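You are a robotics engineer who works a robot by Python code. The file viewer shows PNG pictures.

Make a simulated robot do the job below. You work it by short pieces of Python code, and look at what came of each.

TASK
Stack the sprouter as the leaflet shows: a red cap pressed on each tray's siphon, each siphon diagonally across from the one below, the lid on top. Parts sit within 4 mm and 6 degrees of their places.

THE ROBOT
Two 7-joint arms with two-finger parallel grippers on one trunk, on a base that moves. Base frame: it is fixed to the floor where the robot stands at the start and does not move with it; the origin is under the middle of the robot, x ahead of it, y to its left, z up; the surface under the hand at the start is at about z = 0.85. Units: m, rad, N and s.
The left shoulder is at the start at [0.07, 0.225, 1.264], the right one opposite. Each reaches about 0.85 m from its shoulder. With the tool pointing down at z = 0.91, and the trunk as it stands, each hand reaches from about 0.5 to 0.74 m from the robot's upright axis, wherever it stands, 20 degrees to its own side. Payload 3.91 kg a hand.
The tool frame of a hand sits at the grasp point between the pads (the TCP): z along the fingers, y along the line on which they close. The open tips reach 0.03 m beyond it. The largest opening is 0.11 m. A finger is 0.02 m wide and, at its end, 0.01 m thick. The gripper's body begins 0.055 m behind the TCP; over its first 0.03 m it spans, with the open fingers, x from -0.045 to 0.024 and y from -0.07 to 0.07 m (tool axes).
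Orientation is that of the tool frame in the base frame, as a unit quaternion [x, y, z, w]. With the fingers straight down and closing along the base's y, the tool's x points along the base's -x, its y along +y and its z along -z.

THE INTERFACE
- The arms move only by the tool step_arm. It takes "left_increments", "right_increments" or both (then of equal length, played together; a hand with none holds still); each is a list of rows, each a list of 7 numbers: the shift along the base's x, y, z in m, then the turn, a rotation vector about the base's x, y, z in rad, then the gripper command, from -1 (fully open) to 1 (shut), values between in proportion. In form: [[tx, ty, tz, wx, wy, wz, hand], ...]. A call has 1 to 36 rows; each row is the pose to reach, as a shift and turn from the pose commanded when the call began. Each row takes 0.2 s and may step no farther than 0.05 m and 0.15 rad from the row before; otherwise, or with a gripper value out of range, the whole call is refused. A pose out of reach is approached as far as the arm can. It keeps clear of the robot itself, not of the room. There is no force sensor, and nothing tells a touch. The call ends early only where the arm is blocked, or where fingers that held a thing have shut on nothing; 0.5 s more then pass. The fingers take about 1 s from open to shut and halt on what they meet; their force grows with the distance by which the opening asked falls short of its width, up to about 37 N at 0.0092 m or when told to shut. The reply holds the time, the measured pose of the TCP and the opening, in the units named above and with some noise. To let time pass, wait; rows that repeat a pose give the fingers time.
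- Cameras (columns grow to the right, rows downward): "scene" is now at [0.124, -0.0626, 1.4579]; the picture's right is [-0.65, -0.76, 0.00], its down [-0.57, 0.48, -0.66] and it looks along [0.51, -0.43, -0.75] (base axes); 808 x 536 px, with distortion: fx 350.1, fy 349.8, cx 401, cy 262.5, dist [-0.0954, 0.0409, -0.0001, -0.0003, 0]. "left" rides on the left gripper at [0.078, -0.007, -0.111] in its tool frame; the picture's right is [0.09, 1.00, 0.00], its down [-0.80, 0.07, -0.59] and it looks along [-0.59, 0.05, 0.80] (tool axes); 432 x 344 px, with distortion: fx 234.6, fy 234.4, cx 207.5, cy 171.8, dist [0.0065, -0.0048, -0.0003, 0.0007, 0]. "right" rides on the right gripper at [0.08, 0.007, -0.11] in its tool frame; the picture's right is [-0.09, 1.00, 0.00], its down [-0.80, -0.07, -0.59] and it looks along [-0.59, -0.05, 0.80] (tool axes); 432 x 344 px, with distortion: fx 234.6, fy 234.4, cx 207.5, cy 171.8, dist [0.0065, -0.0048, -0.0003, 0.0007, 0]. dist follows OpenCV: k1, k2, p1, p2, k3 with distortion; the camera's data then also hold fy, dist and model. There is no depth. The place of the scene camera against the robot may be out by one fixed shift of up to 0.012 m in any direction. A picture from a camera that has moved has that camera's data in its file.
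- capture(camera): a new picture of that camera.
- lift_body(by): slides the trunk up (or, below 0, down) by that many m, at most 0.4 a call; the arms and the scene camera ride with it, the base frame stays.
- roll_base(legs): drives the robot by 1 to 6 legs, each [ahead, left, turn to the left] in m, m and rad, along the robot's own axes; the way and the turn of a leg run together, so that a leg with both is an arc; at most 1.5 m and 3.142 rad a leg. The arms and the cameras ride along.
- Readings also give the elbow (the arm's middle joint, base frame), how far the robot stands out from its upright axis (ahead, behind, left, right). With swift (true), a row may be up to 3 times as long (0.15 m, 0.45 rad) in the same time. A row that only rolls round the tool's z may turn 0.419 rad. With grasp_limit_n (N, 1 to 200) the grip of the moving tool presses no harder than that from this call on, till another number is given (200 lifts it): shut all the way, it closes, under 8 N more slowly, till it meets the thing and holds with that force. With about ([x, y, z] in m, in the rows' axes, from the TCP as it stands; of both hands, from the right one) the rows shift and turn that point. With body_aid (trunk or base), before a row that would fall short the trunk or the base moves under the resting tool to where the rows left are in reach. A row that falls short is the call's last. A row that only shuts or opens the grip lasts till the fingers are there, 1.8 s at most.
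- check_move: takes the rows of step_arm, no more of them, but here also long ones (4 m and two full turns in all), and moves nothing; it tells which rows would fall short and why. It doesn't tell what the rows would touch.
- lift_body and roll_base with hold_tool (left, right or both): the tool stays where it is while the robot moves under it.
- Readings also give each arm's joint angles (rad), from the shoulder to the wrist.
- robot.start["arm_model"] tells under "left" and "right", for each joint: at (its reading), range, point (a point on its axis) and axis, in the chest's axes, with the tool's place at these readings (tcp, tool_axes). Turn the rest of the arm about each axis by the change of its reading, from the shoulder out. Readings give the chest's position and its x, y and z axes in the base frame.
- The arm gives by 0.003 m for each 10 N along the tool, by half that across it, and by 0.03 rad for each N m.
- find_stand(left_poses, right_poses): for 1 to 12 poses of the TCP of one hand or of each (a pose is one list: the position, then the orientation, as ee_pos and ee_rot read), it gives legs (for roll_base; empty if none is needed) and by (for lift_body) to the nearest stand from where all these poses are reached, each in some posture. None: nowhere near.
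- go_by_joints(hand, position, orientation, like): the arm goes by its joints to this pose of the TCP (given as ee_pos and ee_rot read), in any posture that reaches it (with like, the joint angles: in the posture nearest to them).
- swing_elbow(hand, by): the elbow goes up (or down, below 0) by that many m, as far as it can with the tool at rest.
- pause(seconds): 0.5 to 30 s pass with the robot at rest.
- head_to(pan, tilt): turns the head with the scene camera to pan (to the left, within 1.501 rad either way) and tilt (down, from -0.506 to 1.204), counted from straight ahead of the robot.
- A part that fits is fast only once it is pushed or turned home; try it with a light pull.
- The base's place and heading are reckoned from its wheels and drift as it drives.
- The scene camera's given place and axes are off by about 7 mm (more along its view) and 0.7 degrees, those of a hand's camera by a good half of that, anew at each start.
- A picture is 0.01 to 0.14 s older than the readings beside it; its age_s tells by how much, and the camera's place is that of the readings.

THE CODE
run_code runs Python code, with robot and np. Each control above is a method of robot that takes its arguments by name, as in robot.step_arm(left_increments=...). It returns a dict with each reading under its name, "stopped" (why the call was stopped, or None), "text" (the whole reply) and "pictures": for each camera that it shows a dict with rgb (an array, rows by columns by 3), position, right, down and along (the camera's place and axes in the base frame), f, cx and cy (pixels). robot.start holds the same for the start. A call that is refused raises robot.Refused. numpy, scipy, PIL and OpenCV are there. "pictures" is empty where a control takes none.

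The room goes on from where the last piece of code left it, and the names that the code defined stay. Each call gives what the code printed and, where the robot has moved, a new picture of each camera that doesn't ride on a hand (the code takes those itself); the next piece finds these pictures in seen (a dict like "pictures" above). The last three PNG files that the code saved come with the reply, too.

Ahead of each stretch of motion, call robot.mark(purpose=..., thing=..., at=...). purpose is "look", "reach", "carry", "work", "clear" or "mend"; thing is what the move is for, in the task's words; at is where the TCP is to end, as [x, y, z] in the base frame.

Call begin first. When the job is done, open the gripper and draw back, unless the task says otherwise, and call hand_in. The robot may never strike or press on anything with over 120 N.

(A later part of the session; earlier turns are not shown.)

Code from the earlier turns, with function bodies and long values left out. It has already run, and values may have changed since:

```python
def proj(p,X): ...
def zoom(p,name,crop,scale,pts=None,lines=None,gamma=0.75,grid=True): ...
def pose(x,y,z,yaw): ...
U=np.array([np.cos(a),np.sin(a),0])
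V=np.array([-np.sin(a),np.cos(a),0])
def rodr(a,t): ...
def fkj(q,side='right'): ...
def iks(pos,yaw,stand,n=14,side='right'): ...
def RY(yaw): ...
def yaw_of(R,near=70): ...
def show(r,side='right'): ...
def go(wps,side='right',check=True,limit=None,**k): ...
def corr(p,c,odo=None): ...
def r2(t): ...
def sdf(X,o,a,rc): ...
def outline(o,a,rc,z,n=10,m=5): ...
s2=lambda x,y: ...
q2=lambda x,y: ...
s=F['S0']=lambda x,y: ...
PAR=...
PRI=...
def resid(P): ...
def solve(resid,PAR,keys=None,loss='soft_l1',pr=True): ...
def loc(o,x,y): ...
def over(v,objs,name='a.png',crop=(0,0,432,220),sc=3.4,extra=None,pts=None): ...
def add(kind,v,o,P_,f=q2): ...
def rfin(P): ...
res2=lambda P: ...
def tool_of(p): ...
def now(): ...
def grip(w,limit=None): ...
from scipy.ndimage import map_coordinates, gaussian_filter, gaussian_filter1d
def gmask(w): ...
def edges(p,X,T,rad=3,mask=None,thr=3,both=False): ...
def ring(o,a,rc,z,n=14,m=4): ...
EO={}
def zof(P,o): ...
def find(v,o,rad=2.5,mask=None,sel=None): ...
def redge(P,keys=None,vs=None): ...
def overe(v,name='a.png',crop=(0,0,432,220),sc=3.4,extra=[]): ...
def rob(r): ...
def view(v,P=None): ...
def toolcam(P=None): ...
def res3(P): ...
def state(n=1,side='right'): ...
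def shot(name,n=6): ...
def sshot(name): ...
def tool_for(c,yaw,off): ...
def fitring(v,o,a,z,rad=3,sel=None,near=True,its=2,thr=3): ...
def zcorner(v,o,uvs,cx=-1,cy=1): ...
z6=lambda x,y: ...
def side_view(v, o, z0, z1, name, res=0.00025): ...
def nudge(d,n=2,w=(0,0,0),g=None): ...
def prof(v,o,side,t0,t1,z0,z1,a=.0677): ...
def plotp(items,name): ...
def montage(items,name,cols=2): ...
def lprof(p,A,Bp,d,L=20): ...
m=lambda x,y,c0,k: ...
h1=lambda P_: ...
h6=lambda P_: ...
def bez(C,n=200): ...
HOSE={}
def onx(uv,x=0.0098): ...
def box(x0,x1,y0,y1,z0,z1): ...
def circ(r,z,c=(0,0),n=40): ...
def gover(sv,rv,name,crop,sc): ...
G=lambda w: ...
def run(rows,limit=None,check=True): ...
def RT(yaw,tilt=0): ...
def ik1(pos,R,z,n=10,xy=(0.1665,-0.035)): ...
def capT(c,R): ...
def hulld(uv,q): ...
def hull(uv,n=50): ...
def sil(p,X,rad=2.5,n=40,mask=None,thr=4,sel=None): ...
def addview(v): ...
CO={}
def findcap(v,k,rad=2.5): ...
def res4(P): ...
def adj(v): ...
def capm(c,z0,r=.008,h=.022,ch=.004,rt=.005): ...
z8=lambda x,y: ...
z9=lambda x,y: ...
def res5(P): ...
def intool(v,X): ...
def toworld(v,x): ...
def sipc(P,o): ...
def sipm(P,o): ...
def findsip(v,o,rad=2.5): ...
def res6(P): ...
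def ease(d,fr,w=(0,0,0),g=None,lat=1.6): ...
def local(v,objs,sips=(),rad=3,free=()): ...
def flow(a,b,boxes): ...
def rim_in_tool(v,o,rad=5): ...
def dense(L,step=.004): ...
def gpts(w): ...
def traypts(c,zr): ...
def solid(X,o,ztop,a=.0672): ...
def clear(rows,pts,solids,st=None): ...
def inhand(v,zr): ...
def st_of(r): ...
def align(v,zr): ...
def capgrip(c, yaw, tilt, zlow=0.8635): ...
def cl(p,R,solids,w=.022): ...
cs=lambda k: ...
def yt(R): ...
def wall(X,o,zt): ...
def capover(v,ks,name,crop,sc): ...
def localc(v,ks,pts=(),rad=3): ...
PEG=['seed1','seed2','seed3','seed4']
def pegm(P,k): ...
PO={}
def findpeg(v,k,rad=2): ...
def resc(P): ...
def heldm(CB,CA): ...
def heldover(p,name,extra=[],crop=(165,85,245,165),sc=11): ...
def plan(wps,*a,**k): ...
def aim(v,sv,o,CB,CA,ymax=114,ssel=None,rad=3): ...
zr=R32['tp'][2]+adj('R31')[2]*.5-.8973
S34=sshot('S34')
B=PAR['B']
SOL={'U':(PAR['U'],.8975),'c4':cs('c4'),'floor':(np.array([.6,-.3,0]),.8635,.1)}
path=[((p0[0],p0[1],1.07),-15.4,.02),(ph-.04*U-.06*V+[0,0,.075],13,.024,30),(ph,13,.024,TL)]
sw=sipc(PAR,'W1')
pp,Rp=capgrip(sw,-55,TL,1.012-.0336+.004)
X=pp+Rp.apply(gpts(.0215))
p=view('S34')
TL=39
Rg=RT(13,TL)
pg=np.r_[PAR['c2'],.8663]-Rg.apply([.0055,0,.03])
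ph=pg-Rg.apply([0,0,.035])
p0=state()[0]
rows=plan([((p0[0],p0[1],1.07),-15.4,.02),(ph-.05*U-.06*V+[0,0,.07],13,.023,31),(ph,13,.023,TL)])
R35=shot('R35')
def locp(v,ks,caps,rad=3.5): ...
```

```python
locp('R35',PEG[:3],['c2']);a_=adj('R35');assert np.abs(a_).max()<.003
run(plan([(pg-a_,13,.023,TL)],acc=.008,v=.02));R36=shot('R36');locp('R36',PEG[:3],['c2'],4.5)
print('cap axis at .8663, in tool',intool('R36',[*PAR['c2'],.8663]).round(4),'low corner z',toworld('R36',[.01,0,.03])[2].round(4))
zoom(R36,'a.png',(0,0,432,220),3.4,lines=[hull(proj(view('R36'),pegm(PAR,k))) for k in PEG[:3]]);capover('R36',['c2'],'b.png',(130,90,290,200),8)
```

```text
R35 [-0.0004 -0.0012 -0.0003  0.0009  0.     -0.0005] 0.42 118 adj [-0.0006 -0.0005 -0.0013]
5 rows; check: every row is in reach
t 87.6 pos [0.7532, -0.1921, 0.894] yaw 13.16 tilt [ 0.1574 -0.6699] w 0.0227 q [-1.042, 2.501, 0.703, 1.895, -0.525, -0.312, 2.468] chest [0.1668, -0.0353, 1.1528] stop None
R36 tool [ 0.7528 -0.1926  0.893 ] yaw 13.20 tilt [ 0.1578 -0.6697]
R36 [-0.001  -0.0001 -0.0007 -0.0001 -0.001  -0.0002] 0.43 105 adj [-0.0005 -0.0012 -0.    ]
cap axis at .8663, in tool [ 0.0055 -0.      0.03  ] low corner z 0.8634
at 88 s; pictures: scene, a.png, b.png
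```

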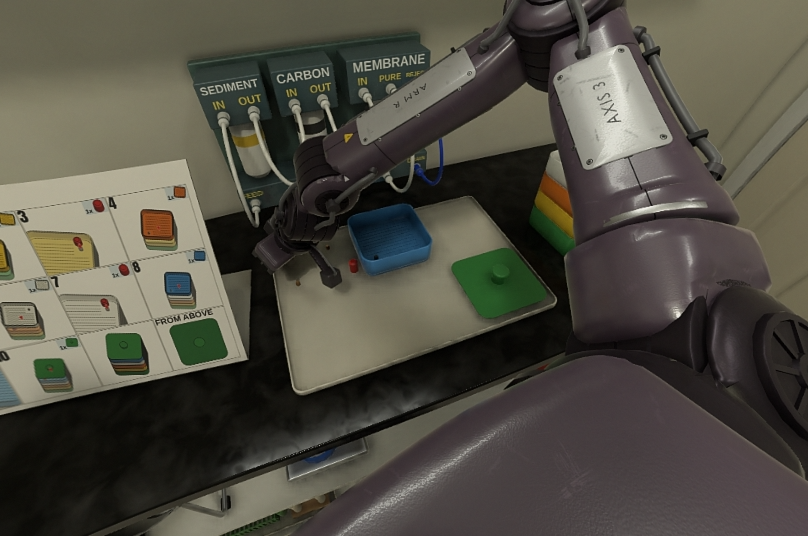

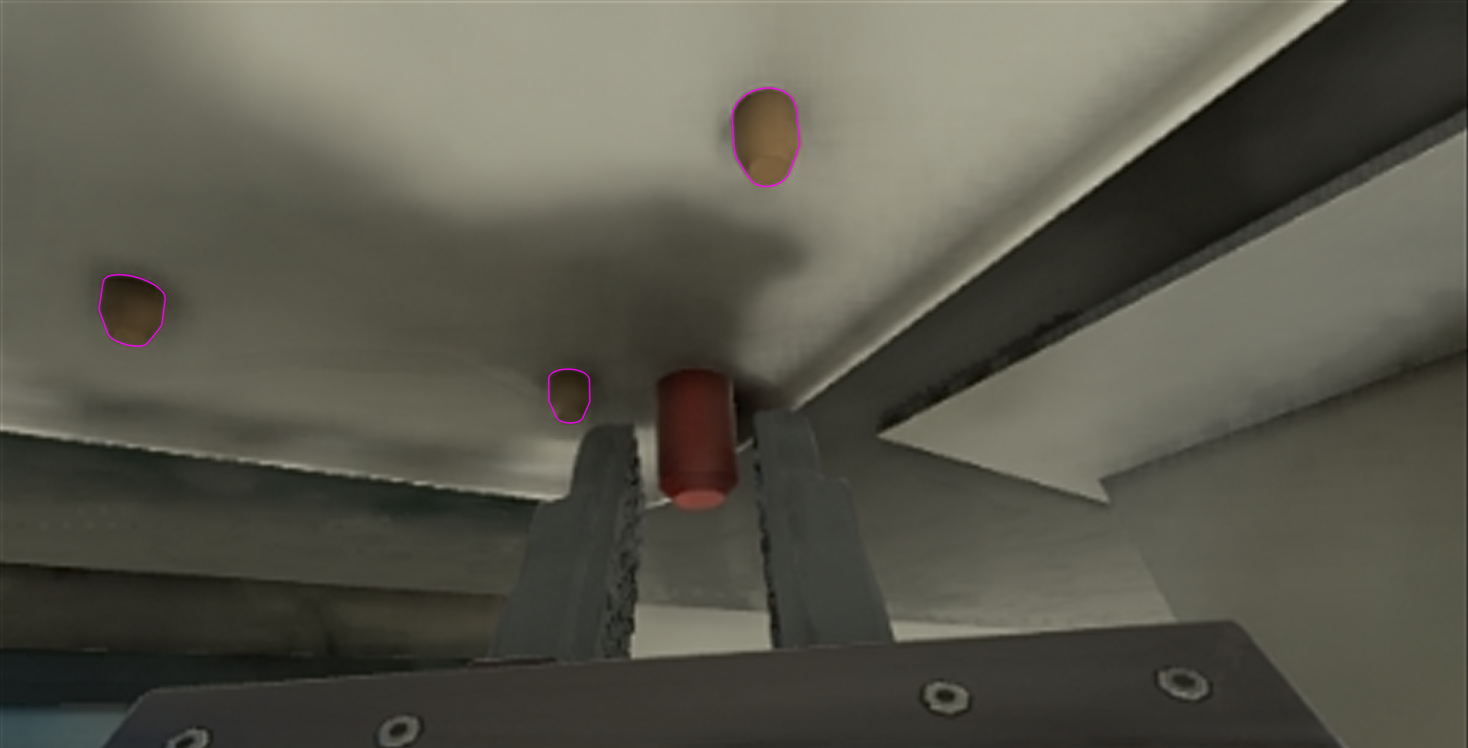

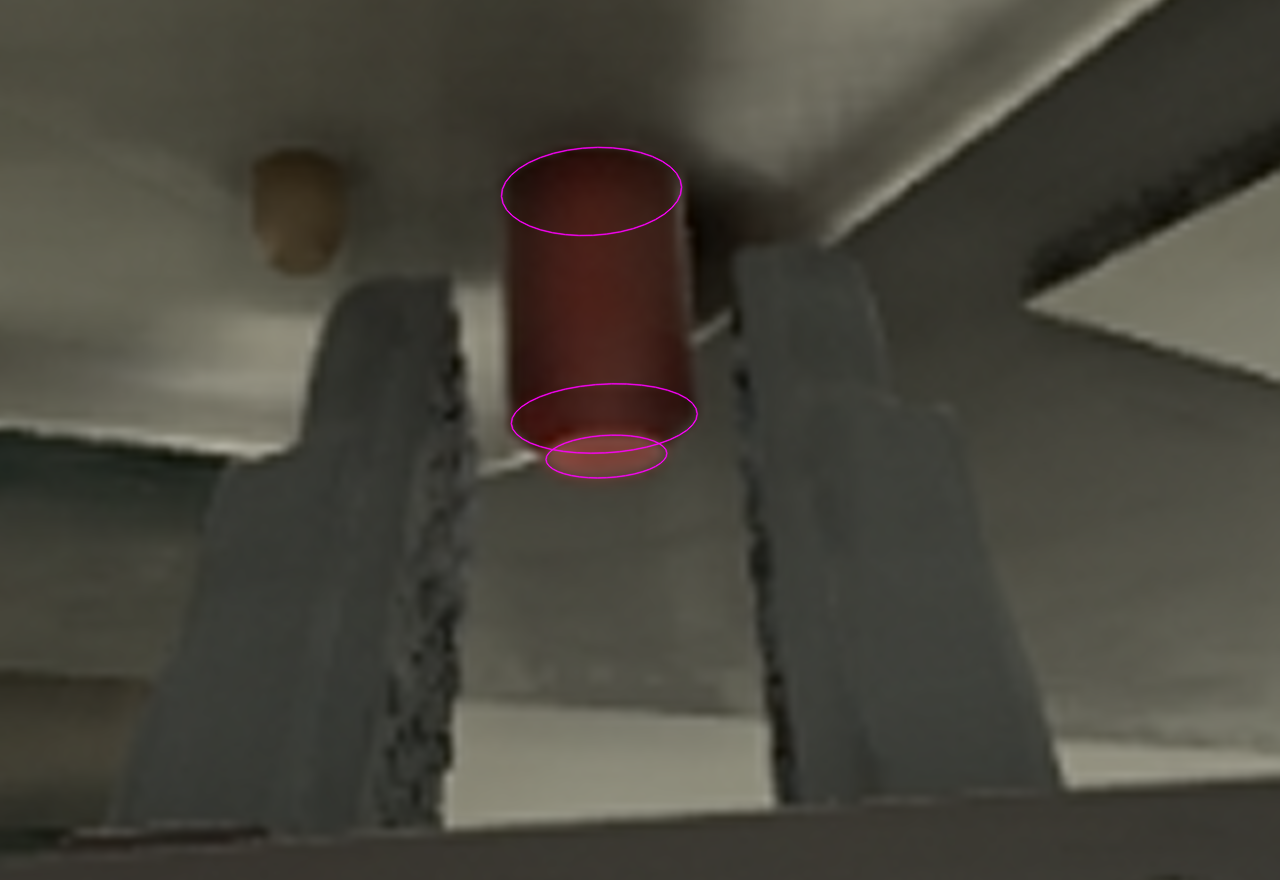

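```python
st=state();grip(0.0);R37=shot('R37');locp('R37',PEG[:3],[])
vsn=['R9','R10','R21','R22','R23','R35','R36','R37']
S=solve(resc,PAR,['d'+v for v in vsn]+PEG+['c2'],loss='linear',pr=False);print(PAR['c2'])
CB=intool('R37',[*PAR['c2'],PAR['cap'][0]]);CA=intool('R37',[*PAR['c2'],PAR['cap'][0]+1])-CB;print(CB,CA);CB[1]=-.0001;CA[1]=0
los=CB-toolcam()['position'];los/=np.linalg.norm(los);CB0=CB.copy();CB=CB0+los*.0005
heldover(R37,'a.png',[],(165,85,245,165),10)
TL=np.degrees(np.arcsin(-CA[0]));print(TL)
p0=st[0];Rp=RT(-55,TL);pp=np.r_[sw,1.012-.0189+.014]-Rp.apply(CB)
path=[(p0+[-.002,0,.011],13,0,39),(ph+[0,0,.06]-.055*U-.04*V,13,0,35),(pp+[.06,.16,.035],-30,0,33),(pp+[0,0,.03],-55,0,TL),(pp,-55,0,TL)]
rows=plan(path,blend=.025,st=st);clear(rows[:-2],np.r_[gpts(.015),heldm(CB,CA)],{'U':(PAR['U'],.8975),'c4':cs('c4'),'W1':(PAR['W1'],1.012)});run(rows,check='only')
```

```text
t 88.3 pos [0.7529, -0.1946, 0.8932] yaw 12.82 tilt [ 0.1604 -0.6609] w 0.0149 q [-1.042, 2.498, 0.705, 1.888, -0.525, -0.298, 2.468] chest [0.1668, -0.0353, 1.1528] stop None
R37 tool [ 0.7525 -0.1942  0.8929] yaw 12.91 tilt [ 0.1611 -0.6611]
R37 [-0.0001  0.0006  0.0004 -0.0005 -0.0002 -0.0002] 0.31 75 adj [ 0.0006 -0.0001  0.0005]
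[ 0.76661911 -0.19041   ]
[0.01301429 0.00032196 0.03841414] [-0.62949744  0.00735174 -0.77696778]
39.01305395459425
clearance (m,row) {'hose': (0.0196, 1), 'leaflet': (0.0369, 1), 'U': (0.0553, 1), 'c4': (0.0635, 1), 'W1': (0.0215, 17)}
19 rows; check: every row is in reach
at 88 s; pictures: scene, a.png
```

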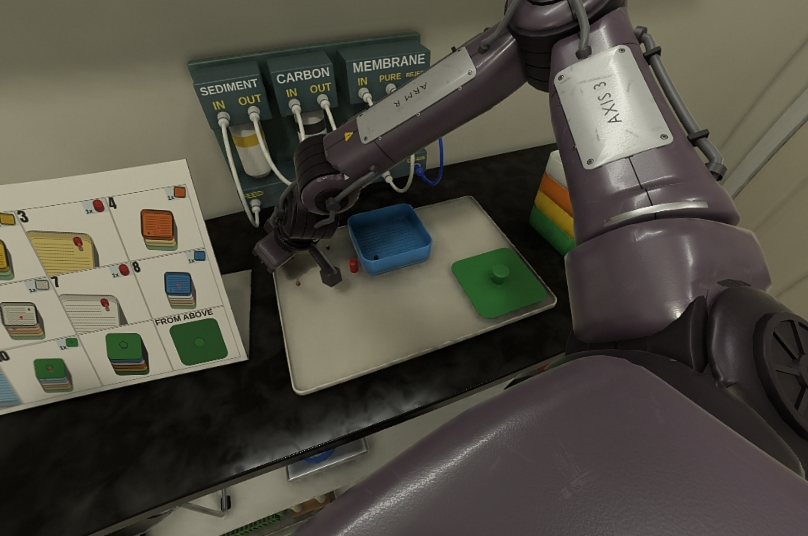

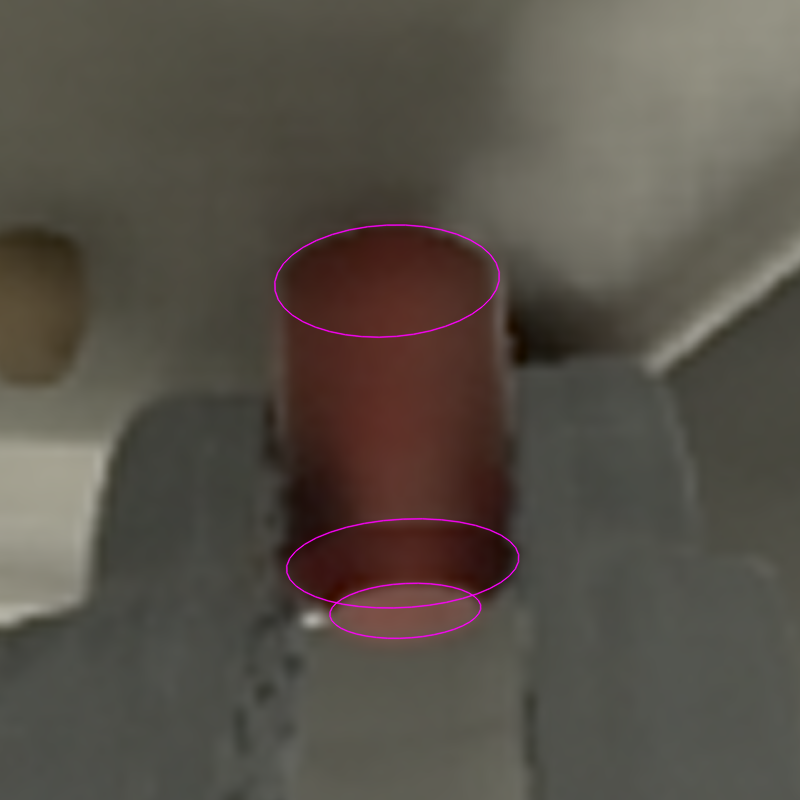

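```python
path[0]=(p0+[0,0,.014],13,0,39)
rows=plan(path,blend=.025,st=st,acc=.012);clear(rows[:-2],np.r_[gpts(.015),heldm(CB,CA)],{'W1':(PAR['W1'],1.012)})
robot.mark(purpose='carry',thing='red cap',at=[*map(float,pp)])
r=run(rows)
R38=shot('R38');S38=sshot('S38');print(yt(state()[1]))
heldover(R38,'a.png',list(proj(view('R38'),sipm(PAR,'W1')).reshape(3,-1,2)),(165,60,245,160),9);zoom(R38,'b.png',(0,0,432,220),3.4);zoom(S38,'c.png',(500,70,680,265),5)
```

```text
clearance (m,row) {'hose': (0.0184, 1), 'leaflet': (0.0365, 1), 'W1': (0.0186, 18)}
20 rows; check: every row is in reach
t 93.9 pos [0.4816, -0.7333, 1.0457] yaw -55.18 tilt [-0.5558 -0.3858] w 0.0149 q [0.915, 2.197, -0.96, 1.833, -1.028, -0.108, 2.361] chest [0.1652, -0.0367, 1.1539] stop None
R38 tool [ 0.4811 -0.7332  1.0461] yaw -55.13 tilt [-0.5561 -0.3859]
(np.float64(-55.13001107320272), np.float64(38.77992773022843))
at 94 s; pictures: scene, a.png, b.png, c.png
```

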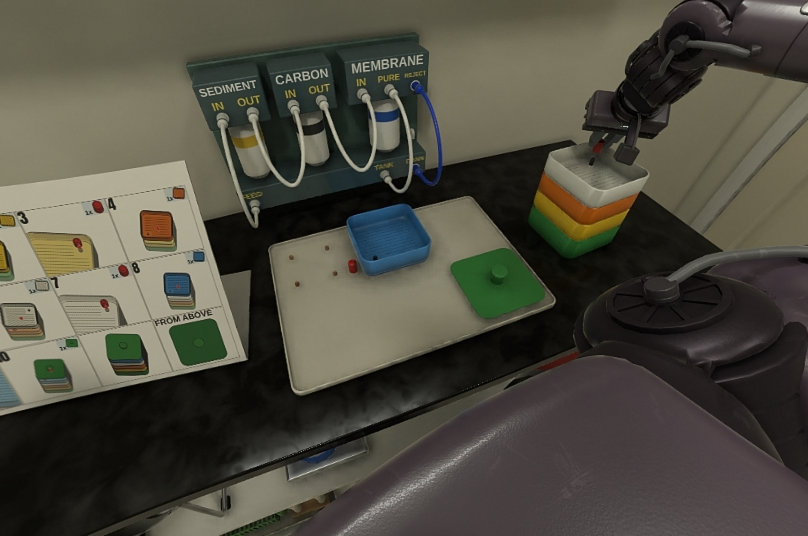

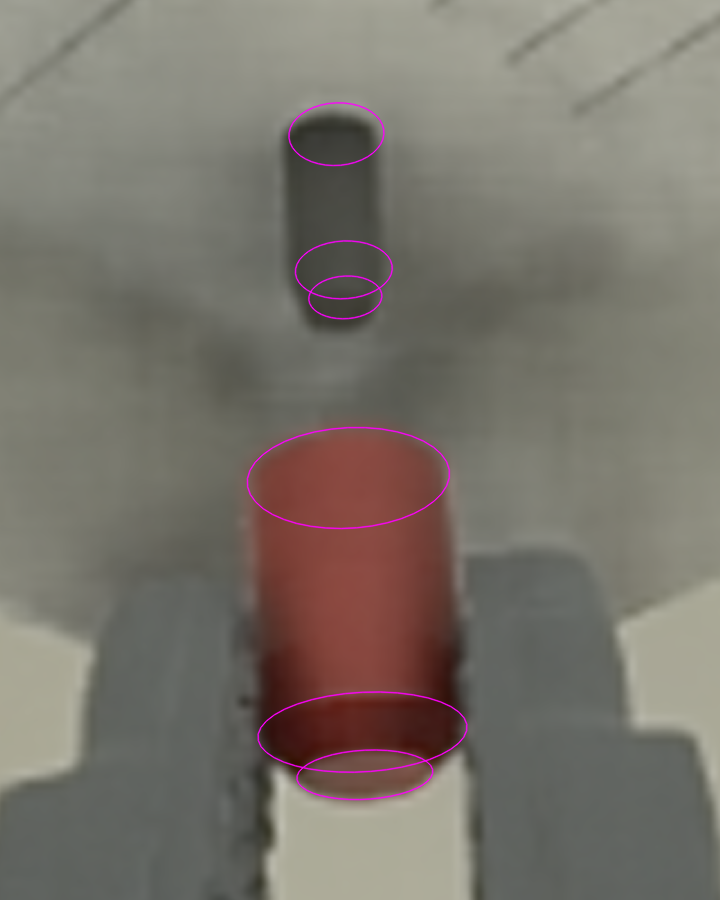

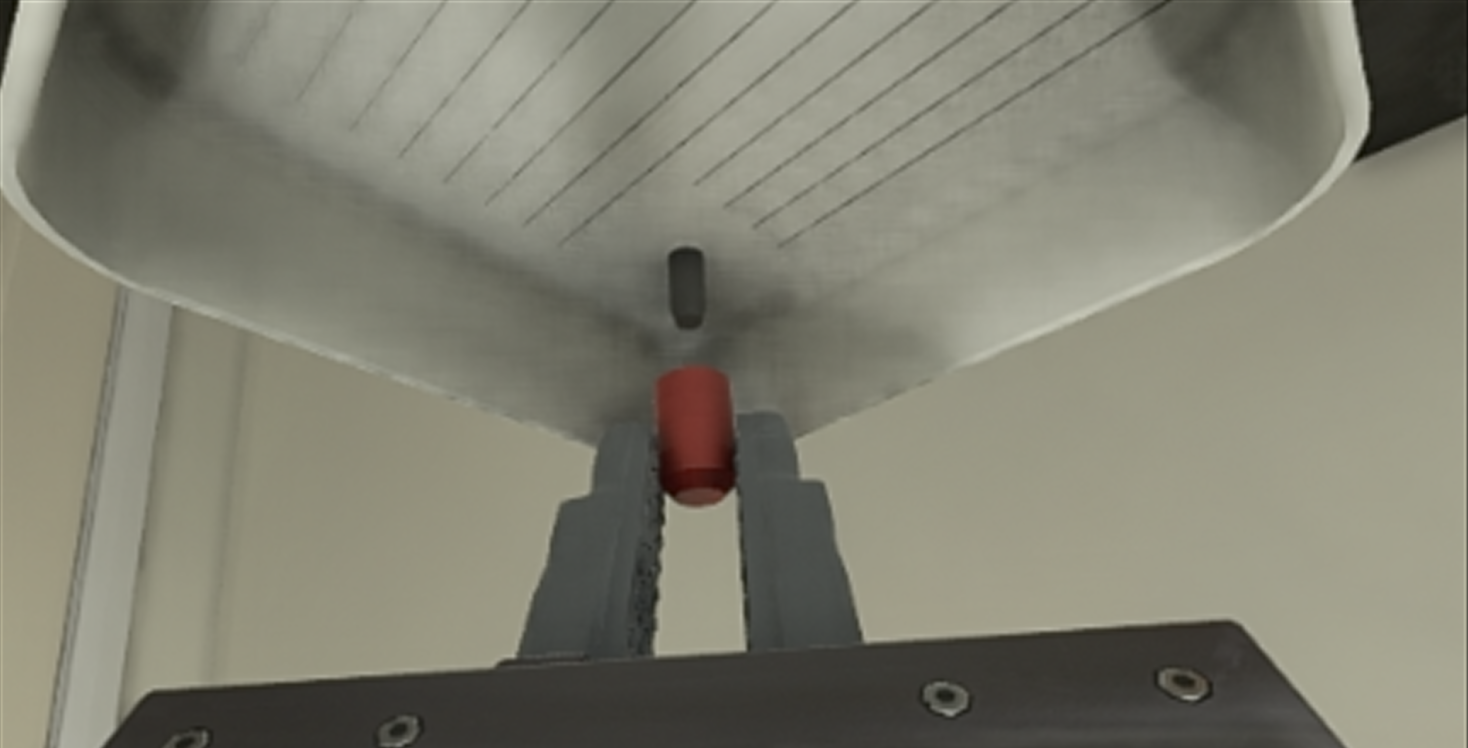

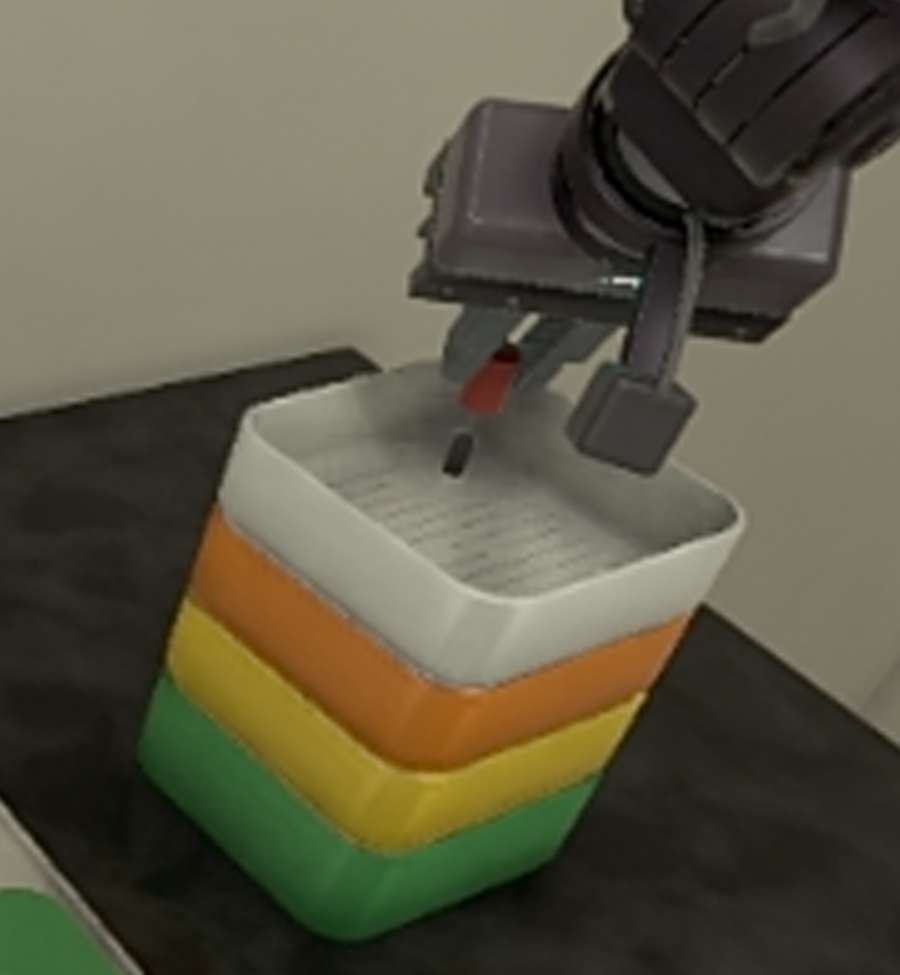

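```python
nearsel=lambda X,N:(N@U<-.3)|(N@V>.3)
d,top=aim('R38','S38','W1',CB,CA,ymax=104,ssel=nearsel)
p=view('S38');zoom(S38,'a.png',(575,128,620,173),18,lines=[hull(proj(p,np.array([toworld('R38',x) for x in heldm(CB,CA)]))),hull(proj(p,sipm(PAR,'W1')))])
zoom(R38,'b.png',(0,0,432,150),3.6,pts=EO['R38','W1'][:,:2]);overe('R38','c.png',(0,0,432,150),3.6,extra=list(sipm(PAR,'W1').reshape(3,-1,3)));print(redge(PAR,[('R38','W1')]).round(1))
```

```text
W1 [  0.4616  -0.6965 -15.5004] [1.0126] d [ 0.     -0.0002 -0.      0.0002  0.0001  0.0001] [ 0.     -0.0001 -0.0001  0.0006  0.0003 -0.0002] rms 0.35 30
cap bottom - siphon top [ 0.0011 -0.0017  0.0138] axis [ 0.0032 -0.003   1.    ]
[-0.9  0.1  0.1  0.6 -2.9 -0.4 -0.4  0.1 -0.9 -0.4  1.1  0.6 -0.6 -0.1  0.8  0.7  0.5  0.9  0.1 -1.1 -0.1 -0.2  0.3  0.8  0.3 -0.2  0.7  0.2 -3.2 -2.2 -1.3
 -6.6  0.1 -0.9 -0.3 -0.4  2.5]
at 94 s; pictures: a.png, b.png, c.png
```

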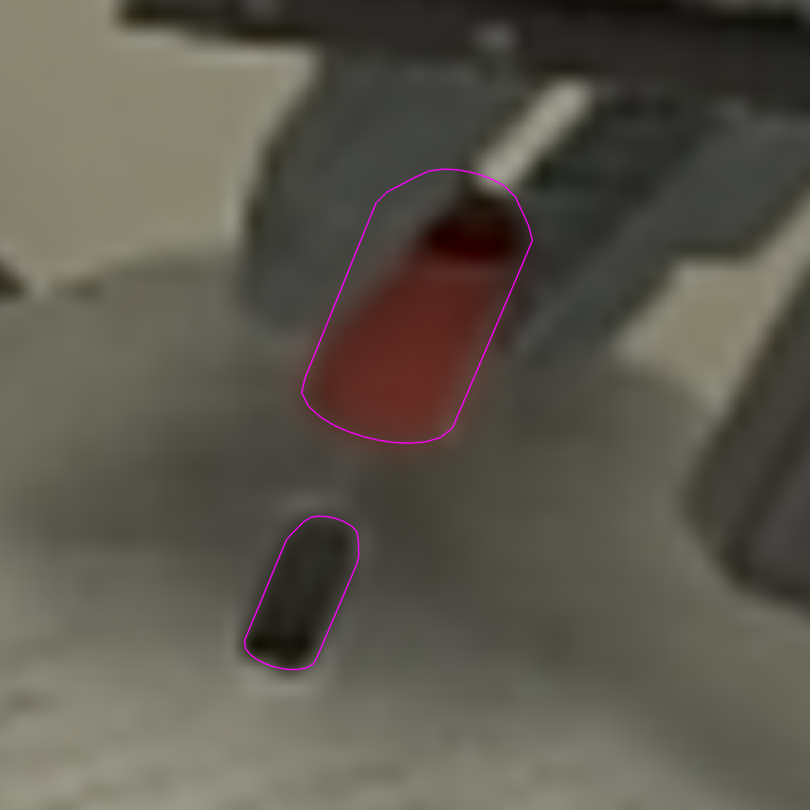

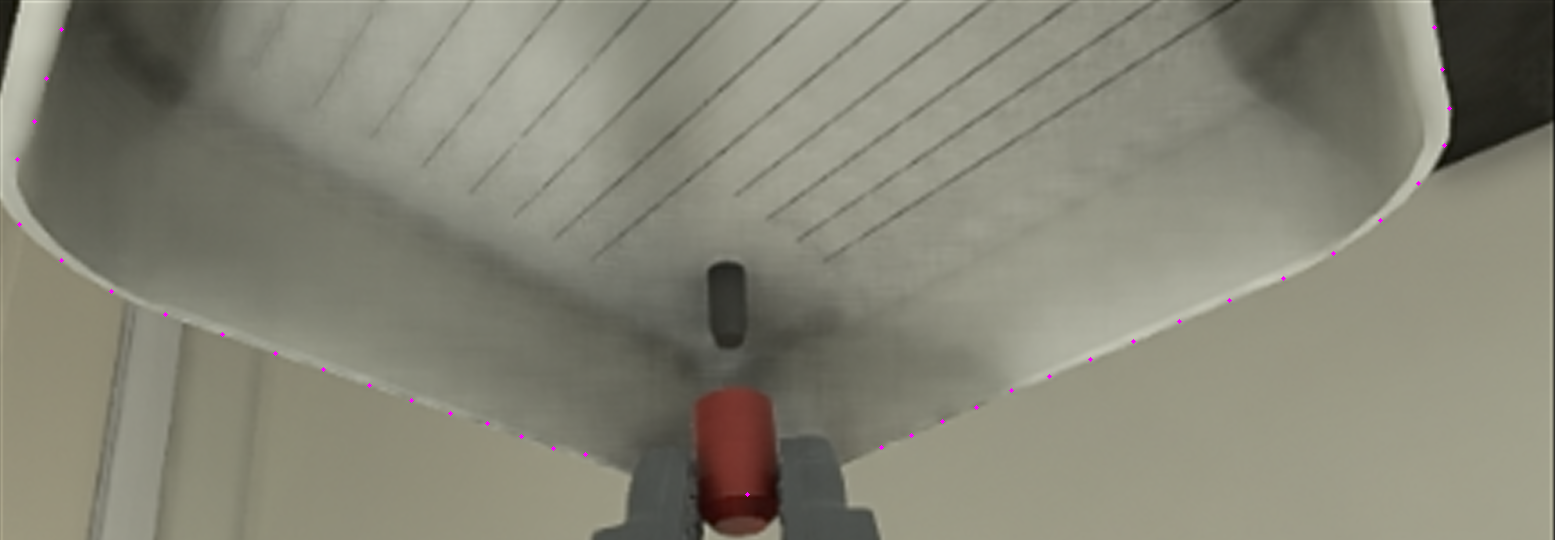

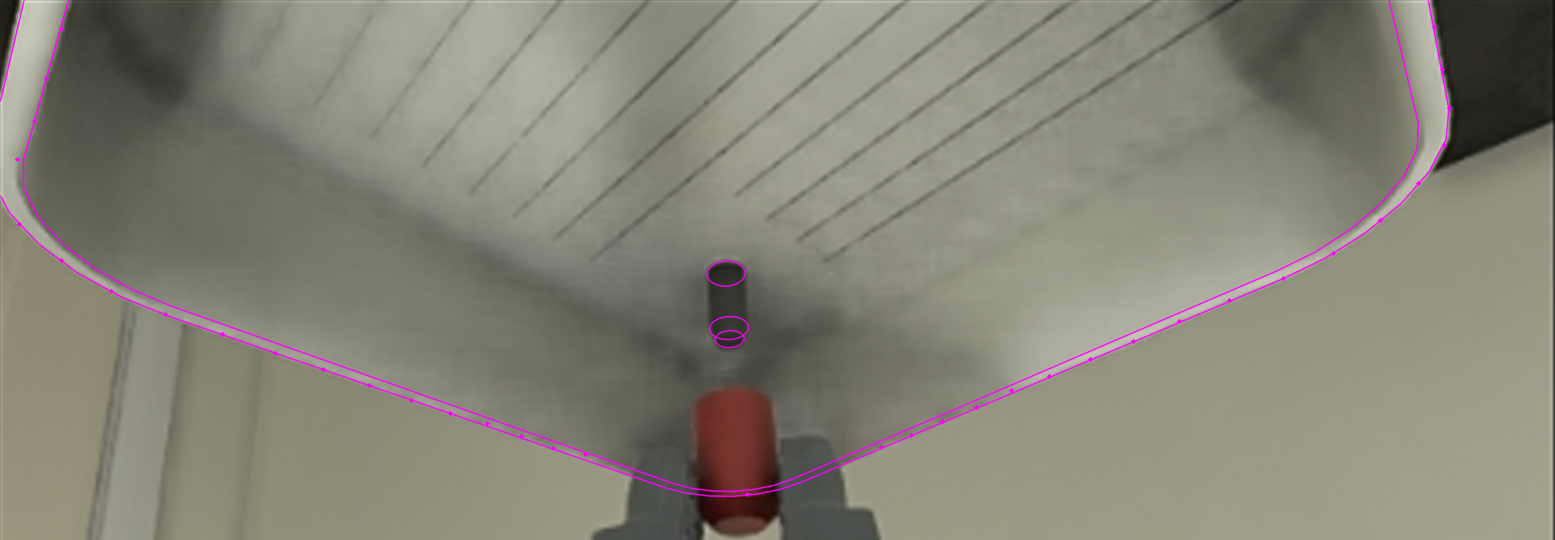

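```python
ease([-d[0],-d[1],-(d[2]-.0025)],[.35,.75,1],lat=1.5)
R39=shot('R39');S39=sshot('S39');d,top=aim('R39','S39','W1',CB,CA,ymax=105,ssel=nearsel,rad=4)
heldover(R39,'a.png',list(proj(view('R39'),sipm(PAR,'W1')).reshape(3,-1,2)),(165,70,245,160),9);overe('R39','c.png',(0,0,432,170),3.4)
```

```text
3 rows; check: every row is in reach
t 95.5 pos [0.4796, -0.7299, 1.0348] yaw -55.18 tilt [-0.5558 -0.3858] w 0.0149 q [0.923, 2.203, -0.998, 1.855, -1.002, -0.126, 2.368] chest [0.1652, -0.0366, 1.1539] stop None
R39 tool [ 0.4789 -0.7304  1.0351] yaw -55.09 tilt [-0.5564 -0.3863]
W1 [  0.4615  -0.6965 -15.5528] [1.0127] d [ 0.     -0.0002 -0.      0.0003  0.0002  0.0006] [ 0.0001 -0.0001 -0.0001  0.0007  0.0005 -0.0002] rms 0.37 19
cap bottom - siphon top [-0.0009  0.0012  0.0027] axis [ 0.0027 -0.0028  1.    ]
at 96 s; pictures: scene, a.png, c.png
```

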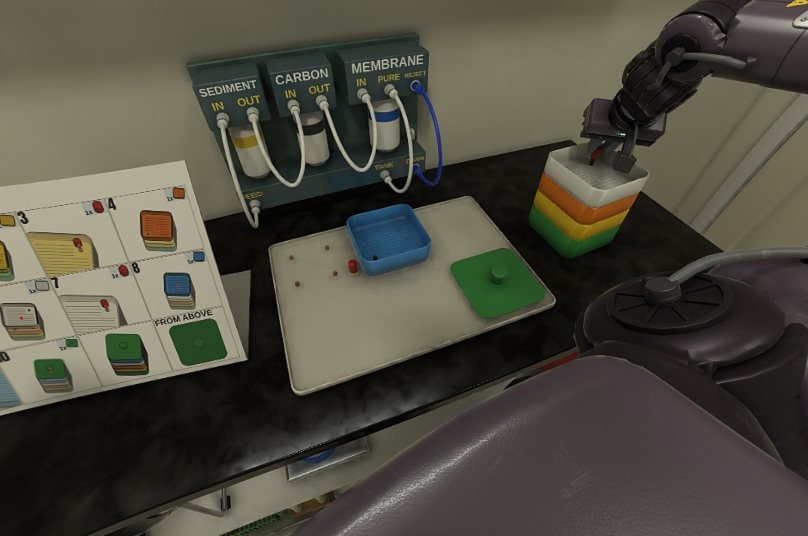

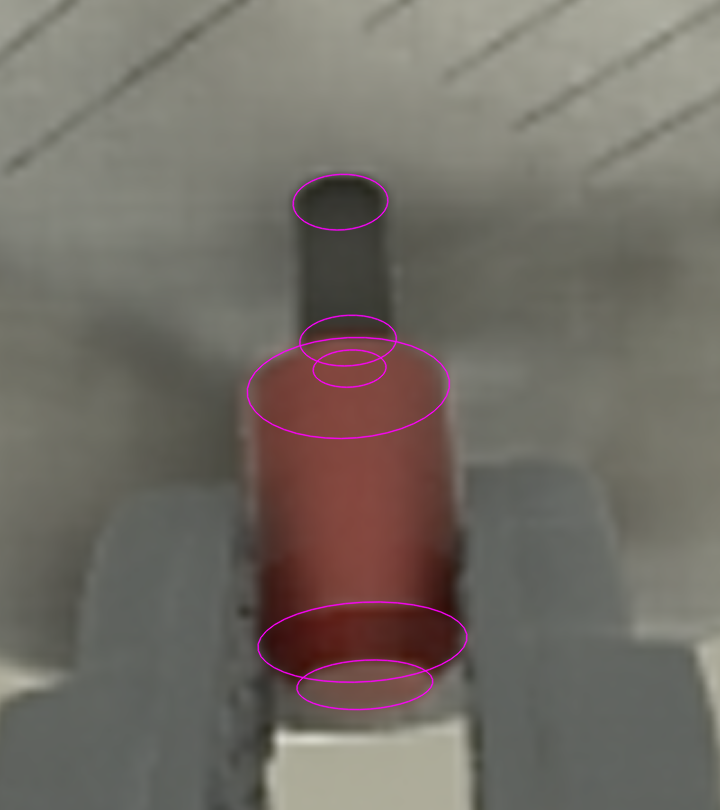

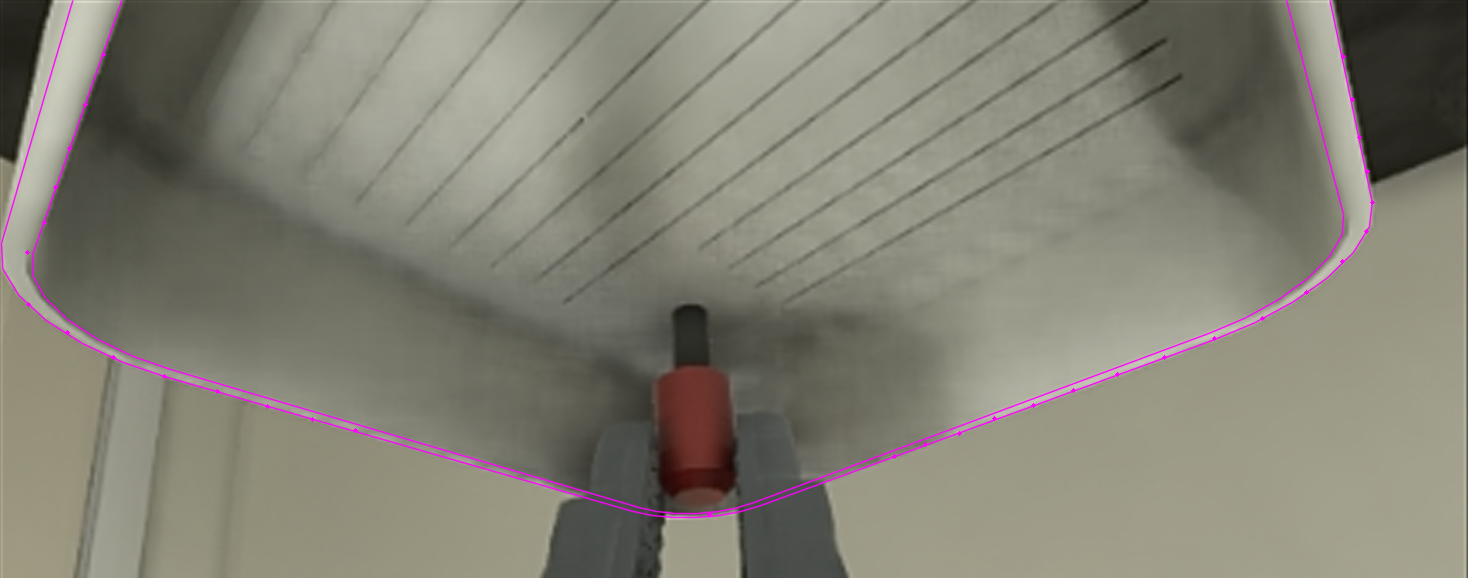

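```python
robot.mark(purpose='work',thing='red cap on the white tray siphon',at=[0.4797,-0.7315,1.018])
run([[.0007,-.0009,z,0,0,0,1] for z in(-.0008,-.0025,-.005,-.0075)])
R40=shot('R40');S40=sshot('S40');d,top=aim('R40','S40','W1',CB,CA,ymax=106,ssel=nearsel,rad=4)
heldover(R40,'a.png',list(proj(view('R40'),sipm(PAR,'W1')).reshape(3,-1,2)),(165,70,245,160),9)
```

```text
4 rows; check: every row is in reach
t 96.9 pos [0.4798, -0.7317, 1.0269] yaw -55.16 tilt [-0.5549 -0.3842] w 0.0149 q [0.925, 2.197, -1.021, 1.857, -0.981, -0.136, 2.367] chest [0.1652, -0.0367, 1.1539] stop None
R40 tool [ 0.4797 -0.7317  1.0269] yaw -55.08 tilt [-0.5549 -0.3847]
W1 [  0.462   -0.6969 -16.0264] [1.0123] d [-0.0001 -0.0002 -0.      0.0004 -0.0002 -0.0015] [-0.     -0.0002 -0.      0.0007  0.     -0.0002] rms 0.5 11
cap bottom - siphon top [-0.0006  0.0005 -0.0051] axis [ 0.0063 -0.0032  0.9999]
at 97 s; pictures: scene, a.png
```

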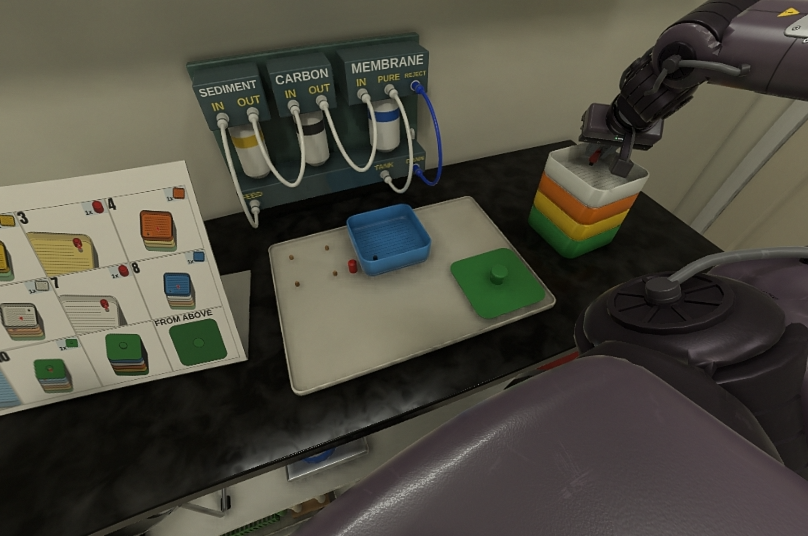

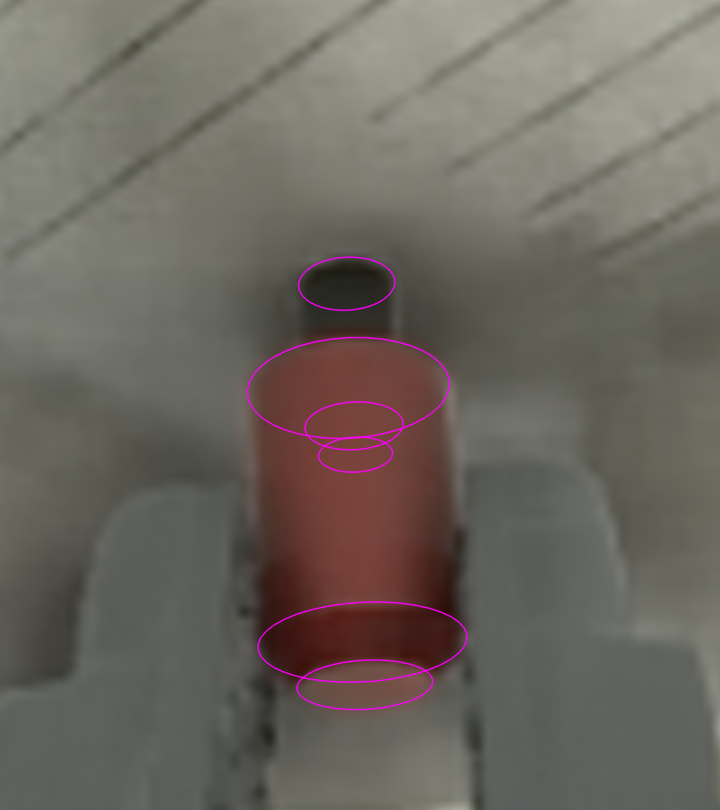

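```python
PAR['W1']=np.array([.4616,-.6965,-15.52]);PAR['zW1']=np.array([1.0126])
ease([.0005,-.0006,-.015],[.3,.58,.8,.92,1],lat=1.2)
R41=shot('R41');S41=sshot('S41');local('R41',['W1'],rad=4);print('moved',R41['tp']-R40['tp'],'cap bottom - floor',(toworld('R41',CB)-np.r_[sipc(PAR,'W1'),PAR['zW1'][0]-PAR['sip'][1]]).round(4))
heldover(R41,'b.png',[],(165,70,245,160),9);montage([(S40,(520,110,660,265),5),(S41,(520,110,660,265),5)],'c.png')
```

```text
5 rows; check: every row is in reach
t 98.0 pos [0.4795, -0.7312, 1.0173] yaw -55.31 tilt [-0.5641 -0.3908] w 0.0149 q [0.93, 2.19, -1.059, 1.862, -0.944, -0.159, 2.368] chest [0.1653, -0.0337, 1.1548] stop None
R41 tool [ 0.48   -0.7313  1.0172] yaw -55.25 tilt [-0.5628 -0.3907]
R41 d [-0.0003  0.0001 -0.0005  0.0004  0.0003 -0.0018] rms 0.71 45
moved [ 0.00033478  0.00035139 -0.00965967] cap bottom - floor [-0.0004  0.0001  0.0002]
at 98 s; pictures: scene, b.png, c.png
```

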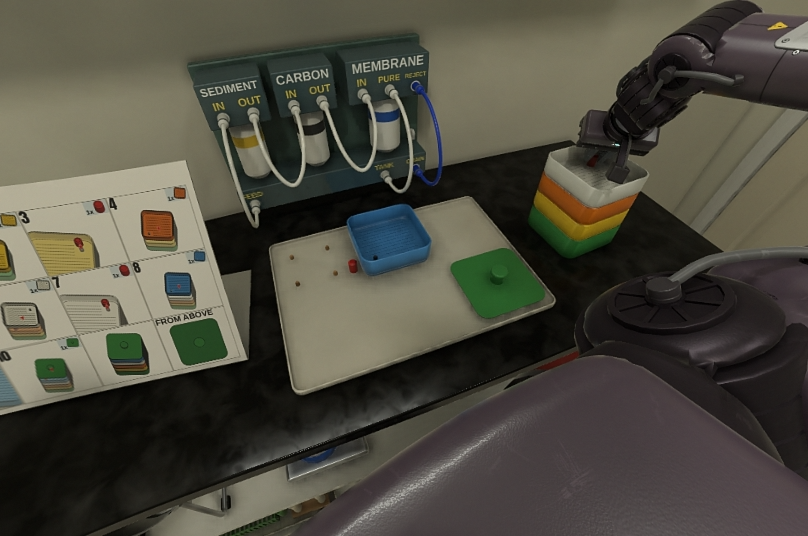

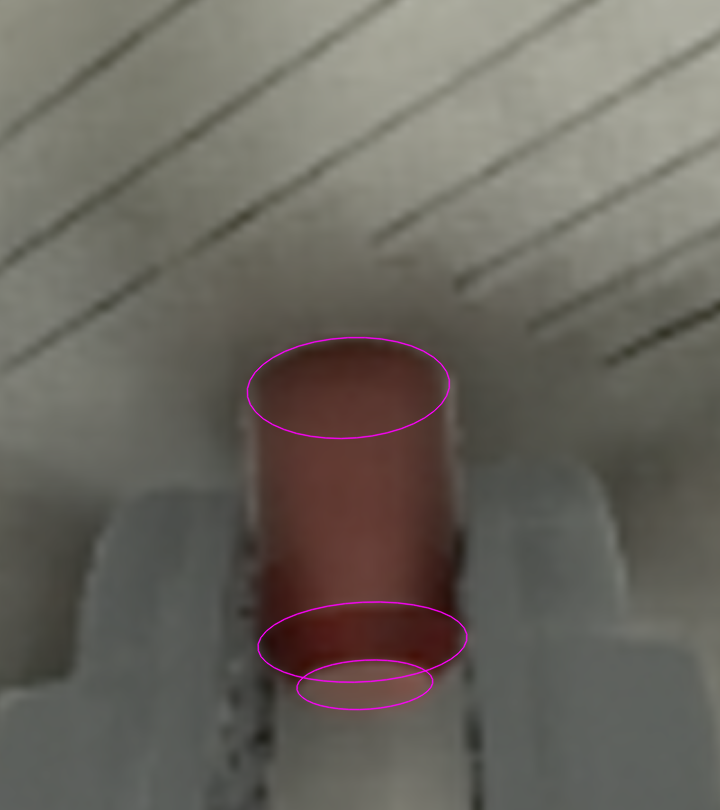

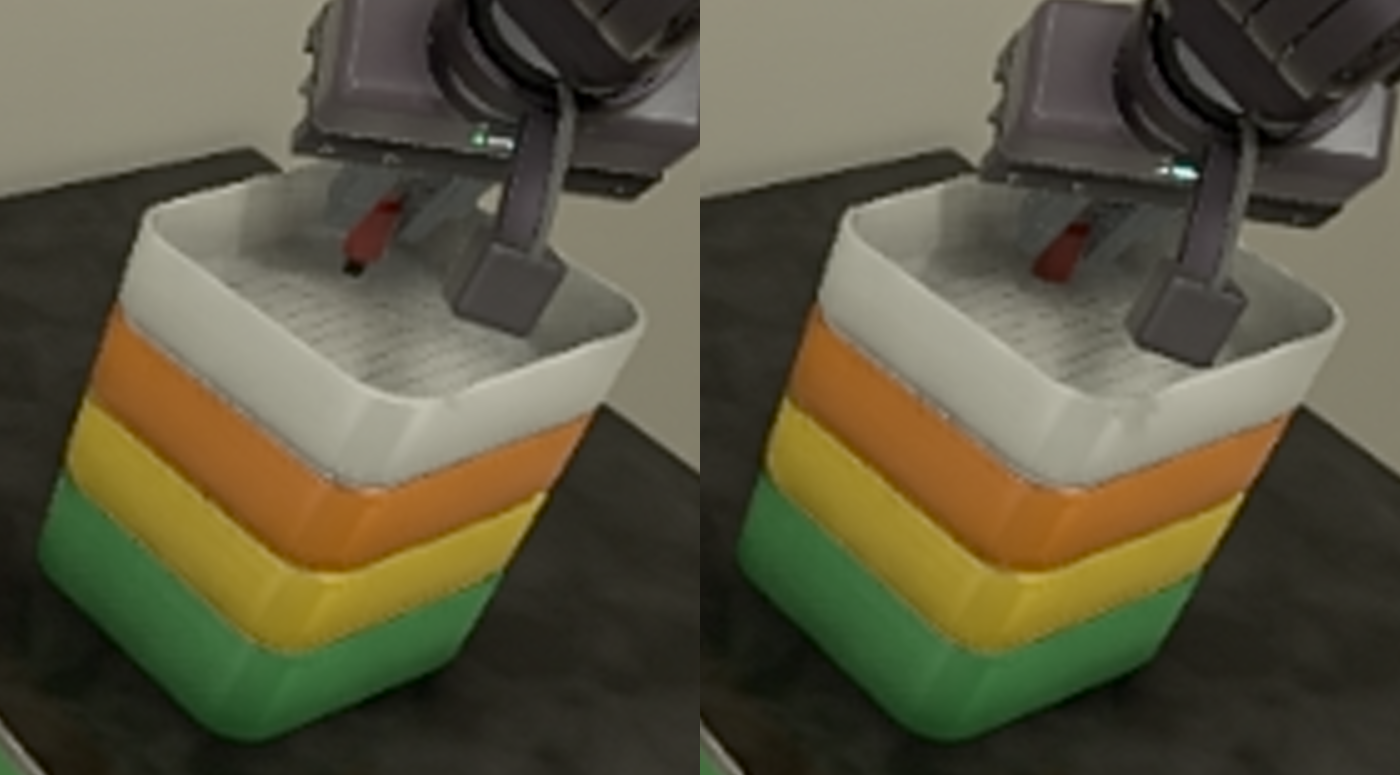

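```python
ease([0,0,.0078],[.6,1])
R42=shot('R42');S42=sshot('S42');print('rose',R42['tp']-R41['tp'])
print('shift of floor grooves, of cap (px)',flow(R41,R42,[(150,45,290,102),(195,105,218,152)]))
montage([(S41,(520,110,660,265),5),(S42,(520,110,660,265),5)],'c.png')
```

```text
2 rows; check: every row is in reach
t 98.7 pos [0.4806, -0.7317, 1.0184] yaw -55.14 tilt [-0.5574 -0.385 ] w 0.0149 q [0.927, 2.19, -1.044, 1.857, -0.96, -0.148, 2.367] chest [0.1655, -0.0364, 1.1551] stop None
R42 tool [ 0.4807 -0.7309  1.0184] yaw -55.05 tilt [-0.5559 -0.3858]
rose [0.00074168 0.00044132 0.00112506]
shift of floor grooves, of cap (px) [[-0.5899999737739563, -0.11999999731779099], [-0.009999999776482582, 0.05000000074505806]]
at 99 s; pictures: scene, c.png
```

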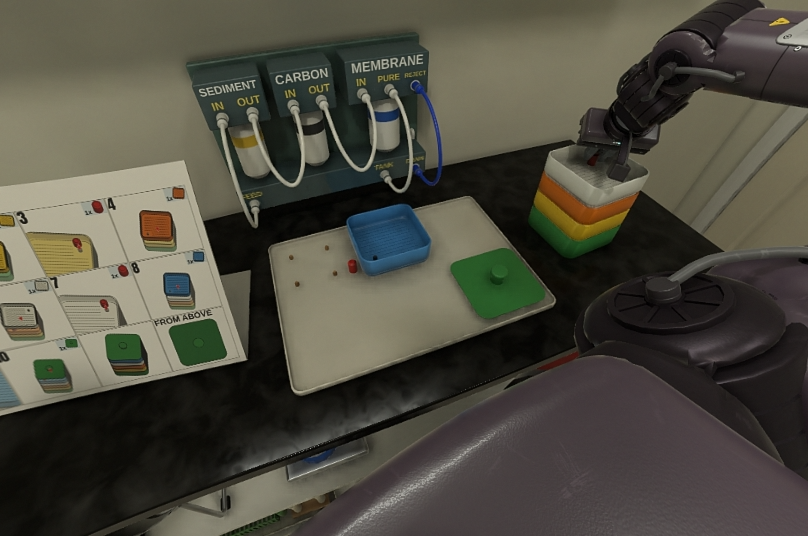

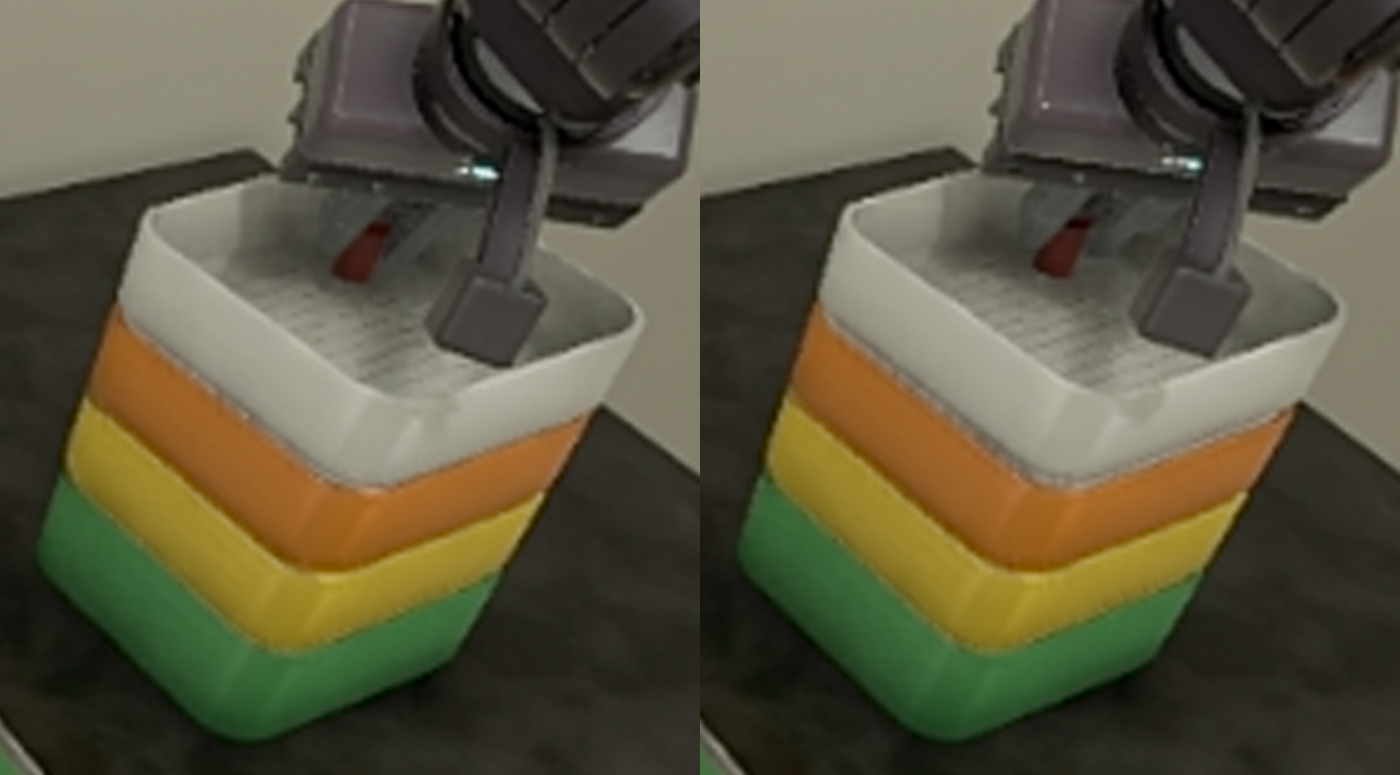

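```python
ease([0,0,.0017],[1])
R43=shot('R43');S43=sshot('S43');print('rose',R43['tp']-R41['tp'])
hp=lambda p:{'rgb':p['rgb']-gaussian_filter(p['rgb'],(2.5,2.5,0))}
print('shift of floor grooves, of cap (px)',flow(hp(R41),hp(R43),[(150,45,290,108),(195,105,218,152)]))
rim_in_tool('R41','W1');PAR['zW1']+=.0028;rim_in_tool('R43','W1');PAR['zW1']=np.array([1.0126])
montage([(R41,(100,40,320,180),3.2),(R43,(100,40,320,180),3.2)],'a.png');montage([(S41,(520,110,660,265),5),(S43,(520,110,660,265),5)],'c.png')
```

```text
1 rows; check: every row is in reach
t 99.3 pos [0.481, -0.7317, 1.0216] yaw -55.14 tilt [-0.5574 -0.385 ] w 0.0149 q [0.925, 2.19, -1.037, 1.855, -0.967, -0.145, 2.367] chest [0.1653, -0.0362, 1.1553] stop None
R43 tool [ 0.4812 -0.7315  1.0218] yaw -55.03 tilt [-0.5564 -0.3858]
rose [ 0.001241   -0.00022558  0.0045266 ]
shift of floor grooves, of cap (px) [[-0.7900000214576721, -0.07999999821186066], [0.0, -0.05999999865889549]]
R41 W1 [  0.4617  -0.6964 -15.8414   1.0126] rim over siphon in tool [-0.0085 -0.0002  0.0132]
R43 W1 [  0.4622  -0.6963 -15.777    1.017 ] rim over siphon in tool [-0.0077 -0.0008  0.0123]
at 99 s; pictures: scene, a.png, c.png
```

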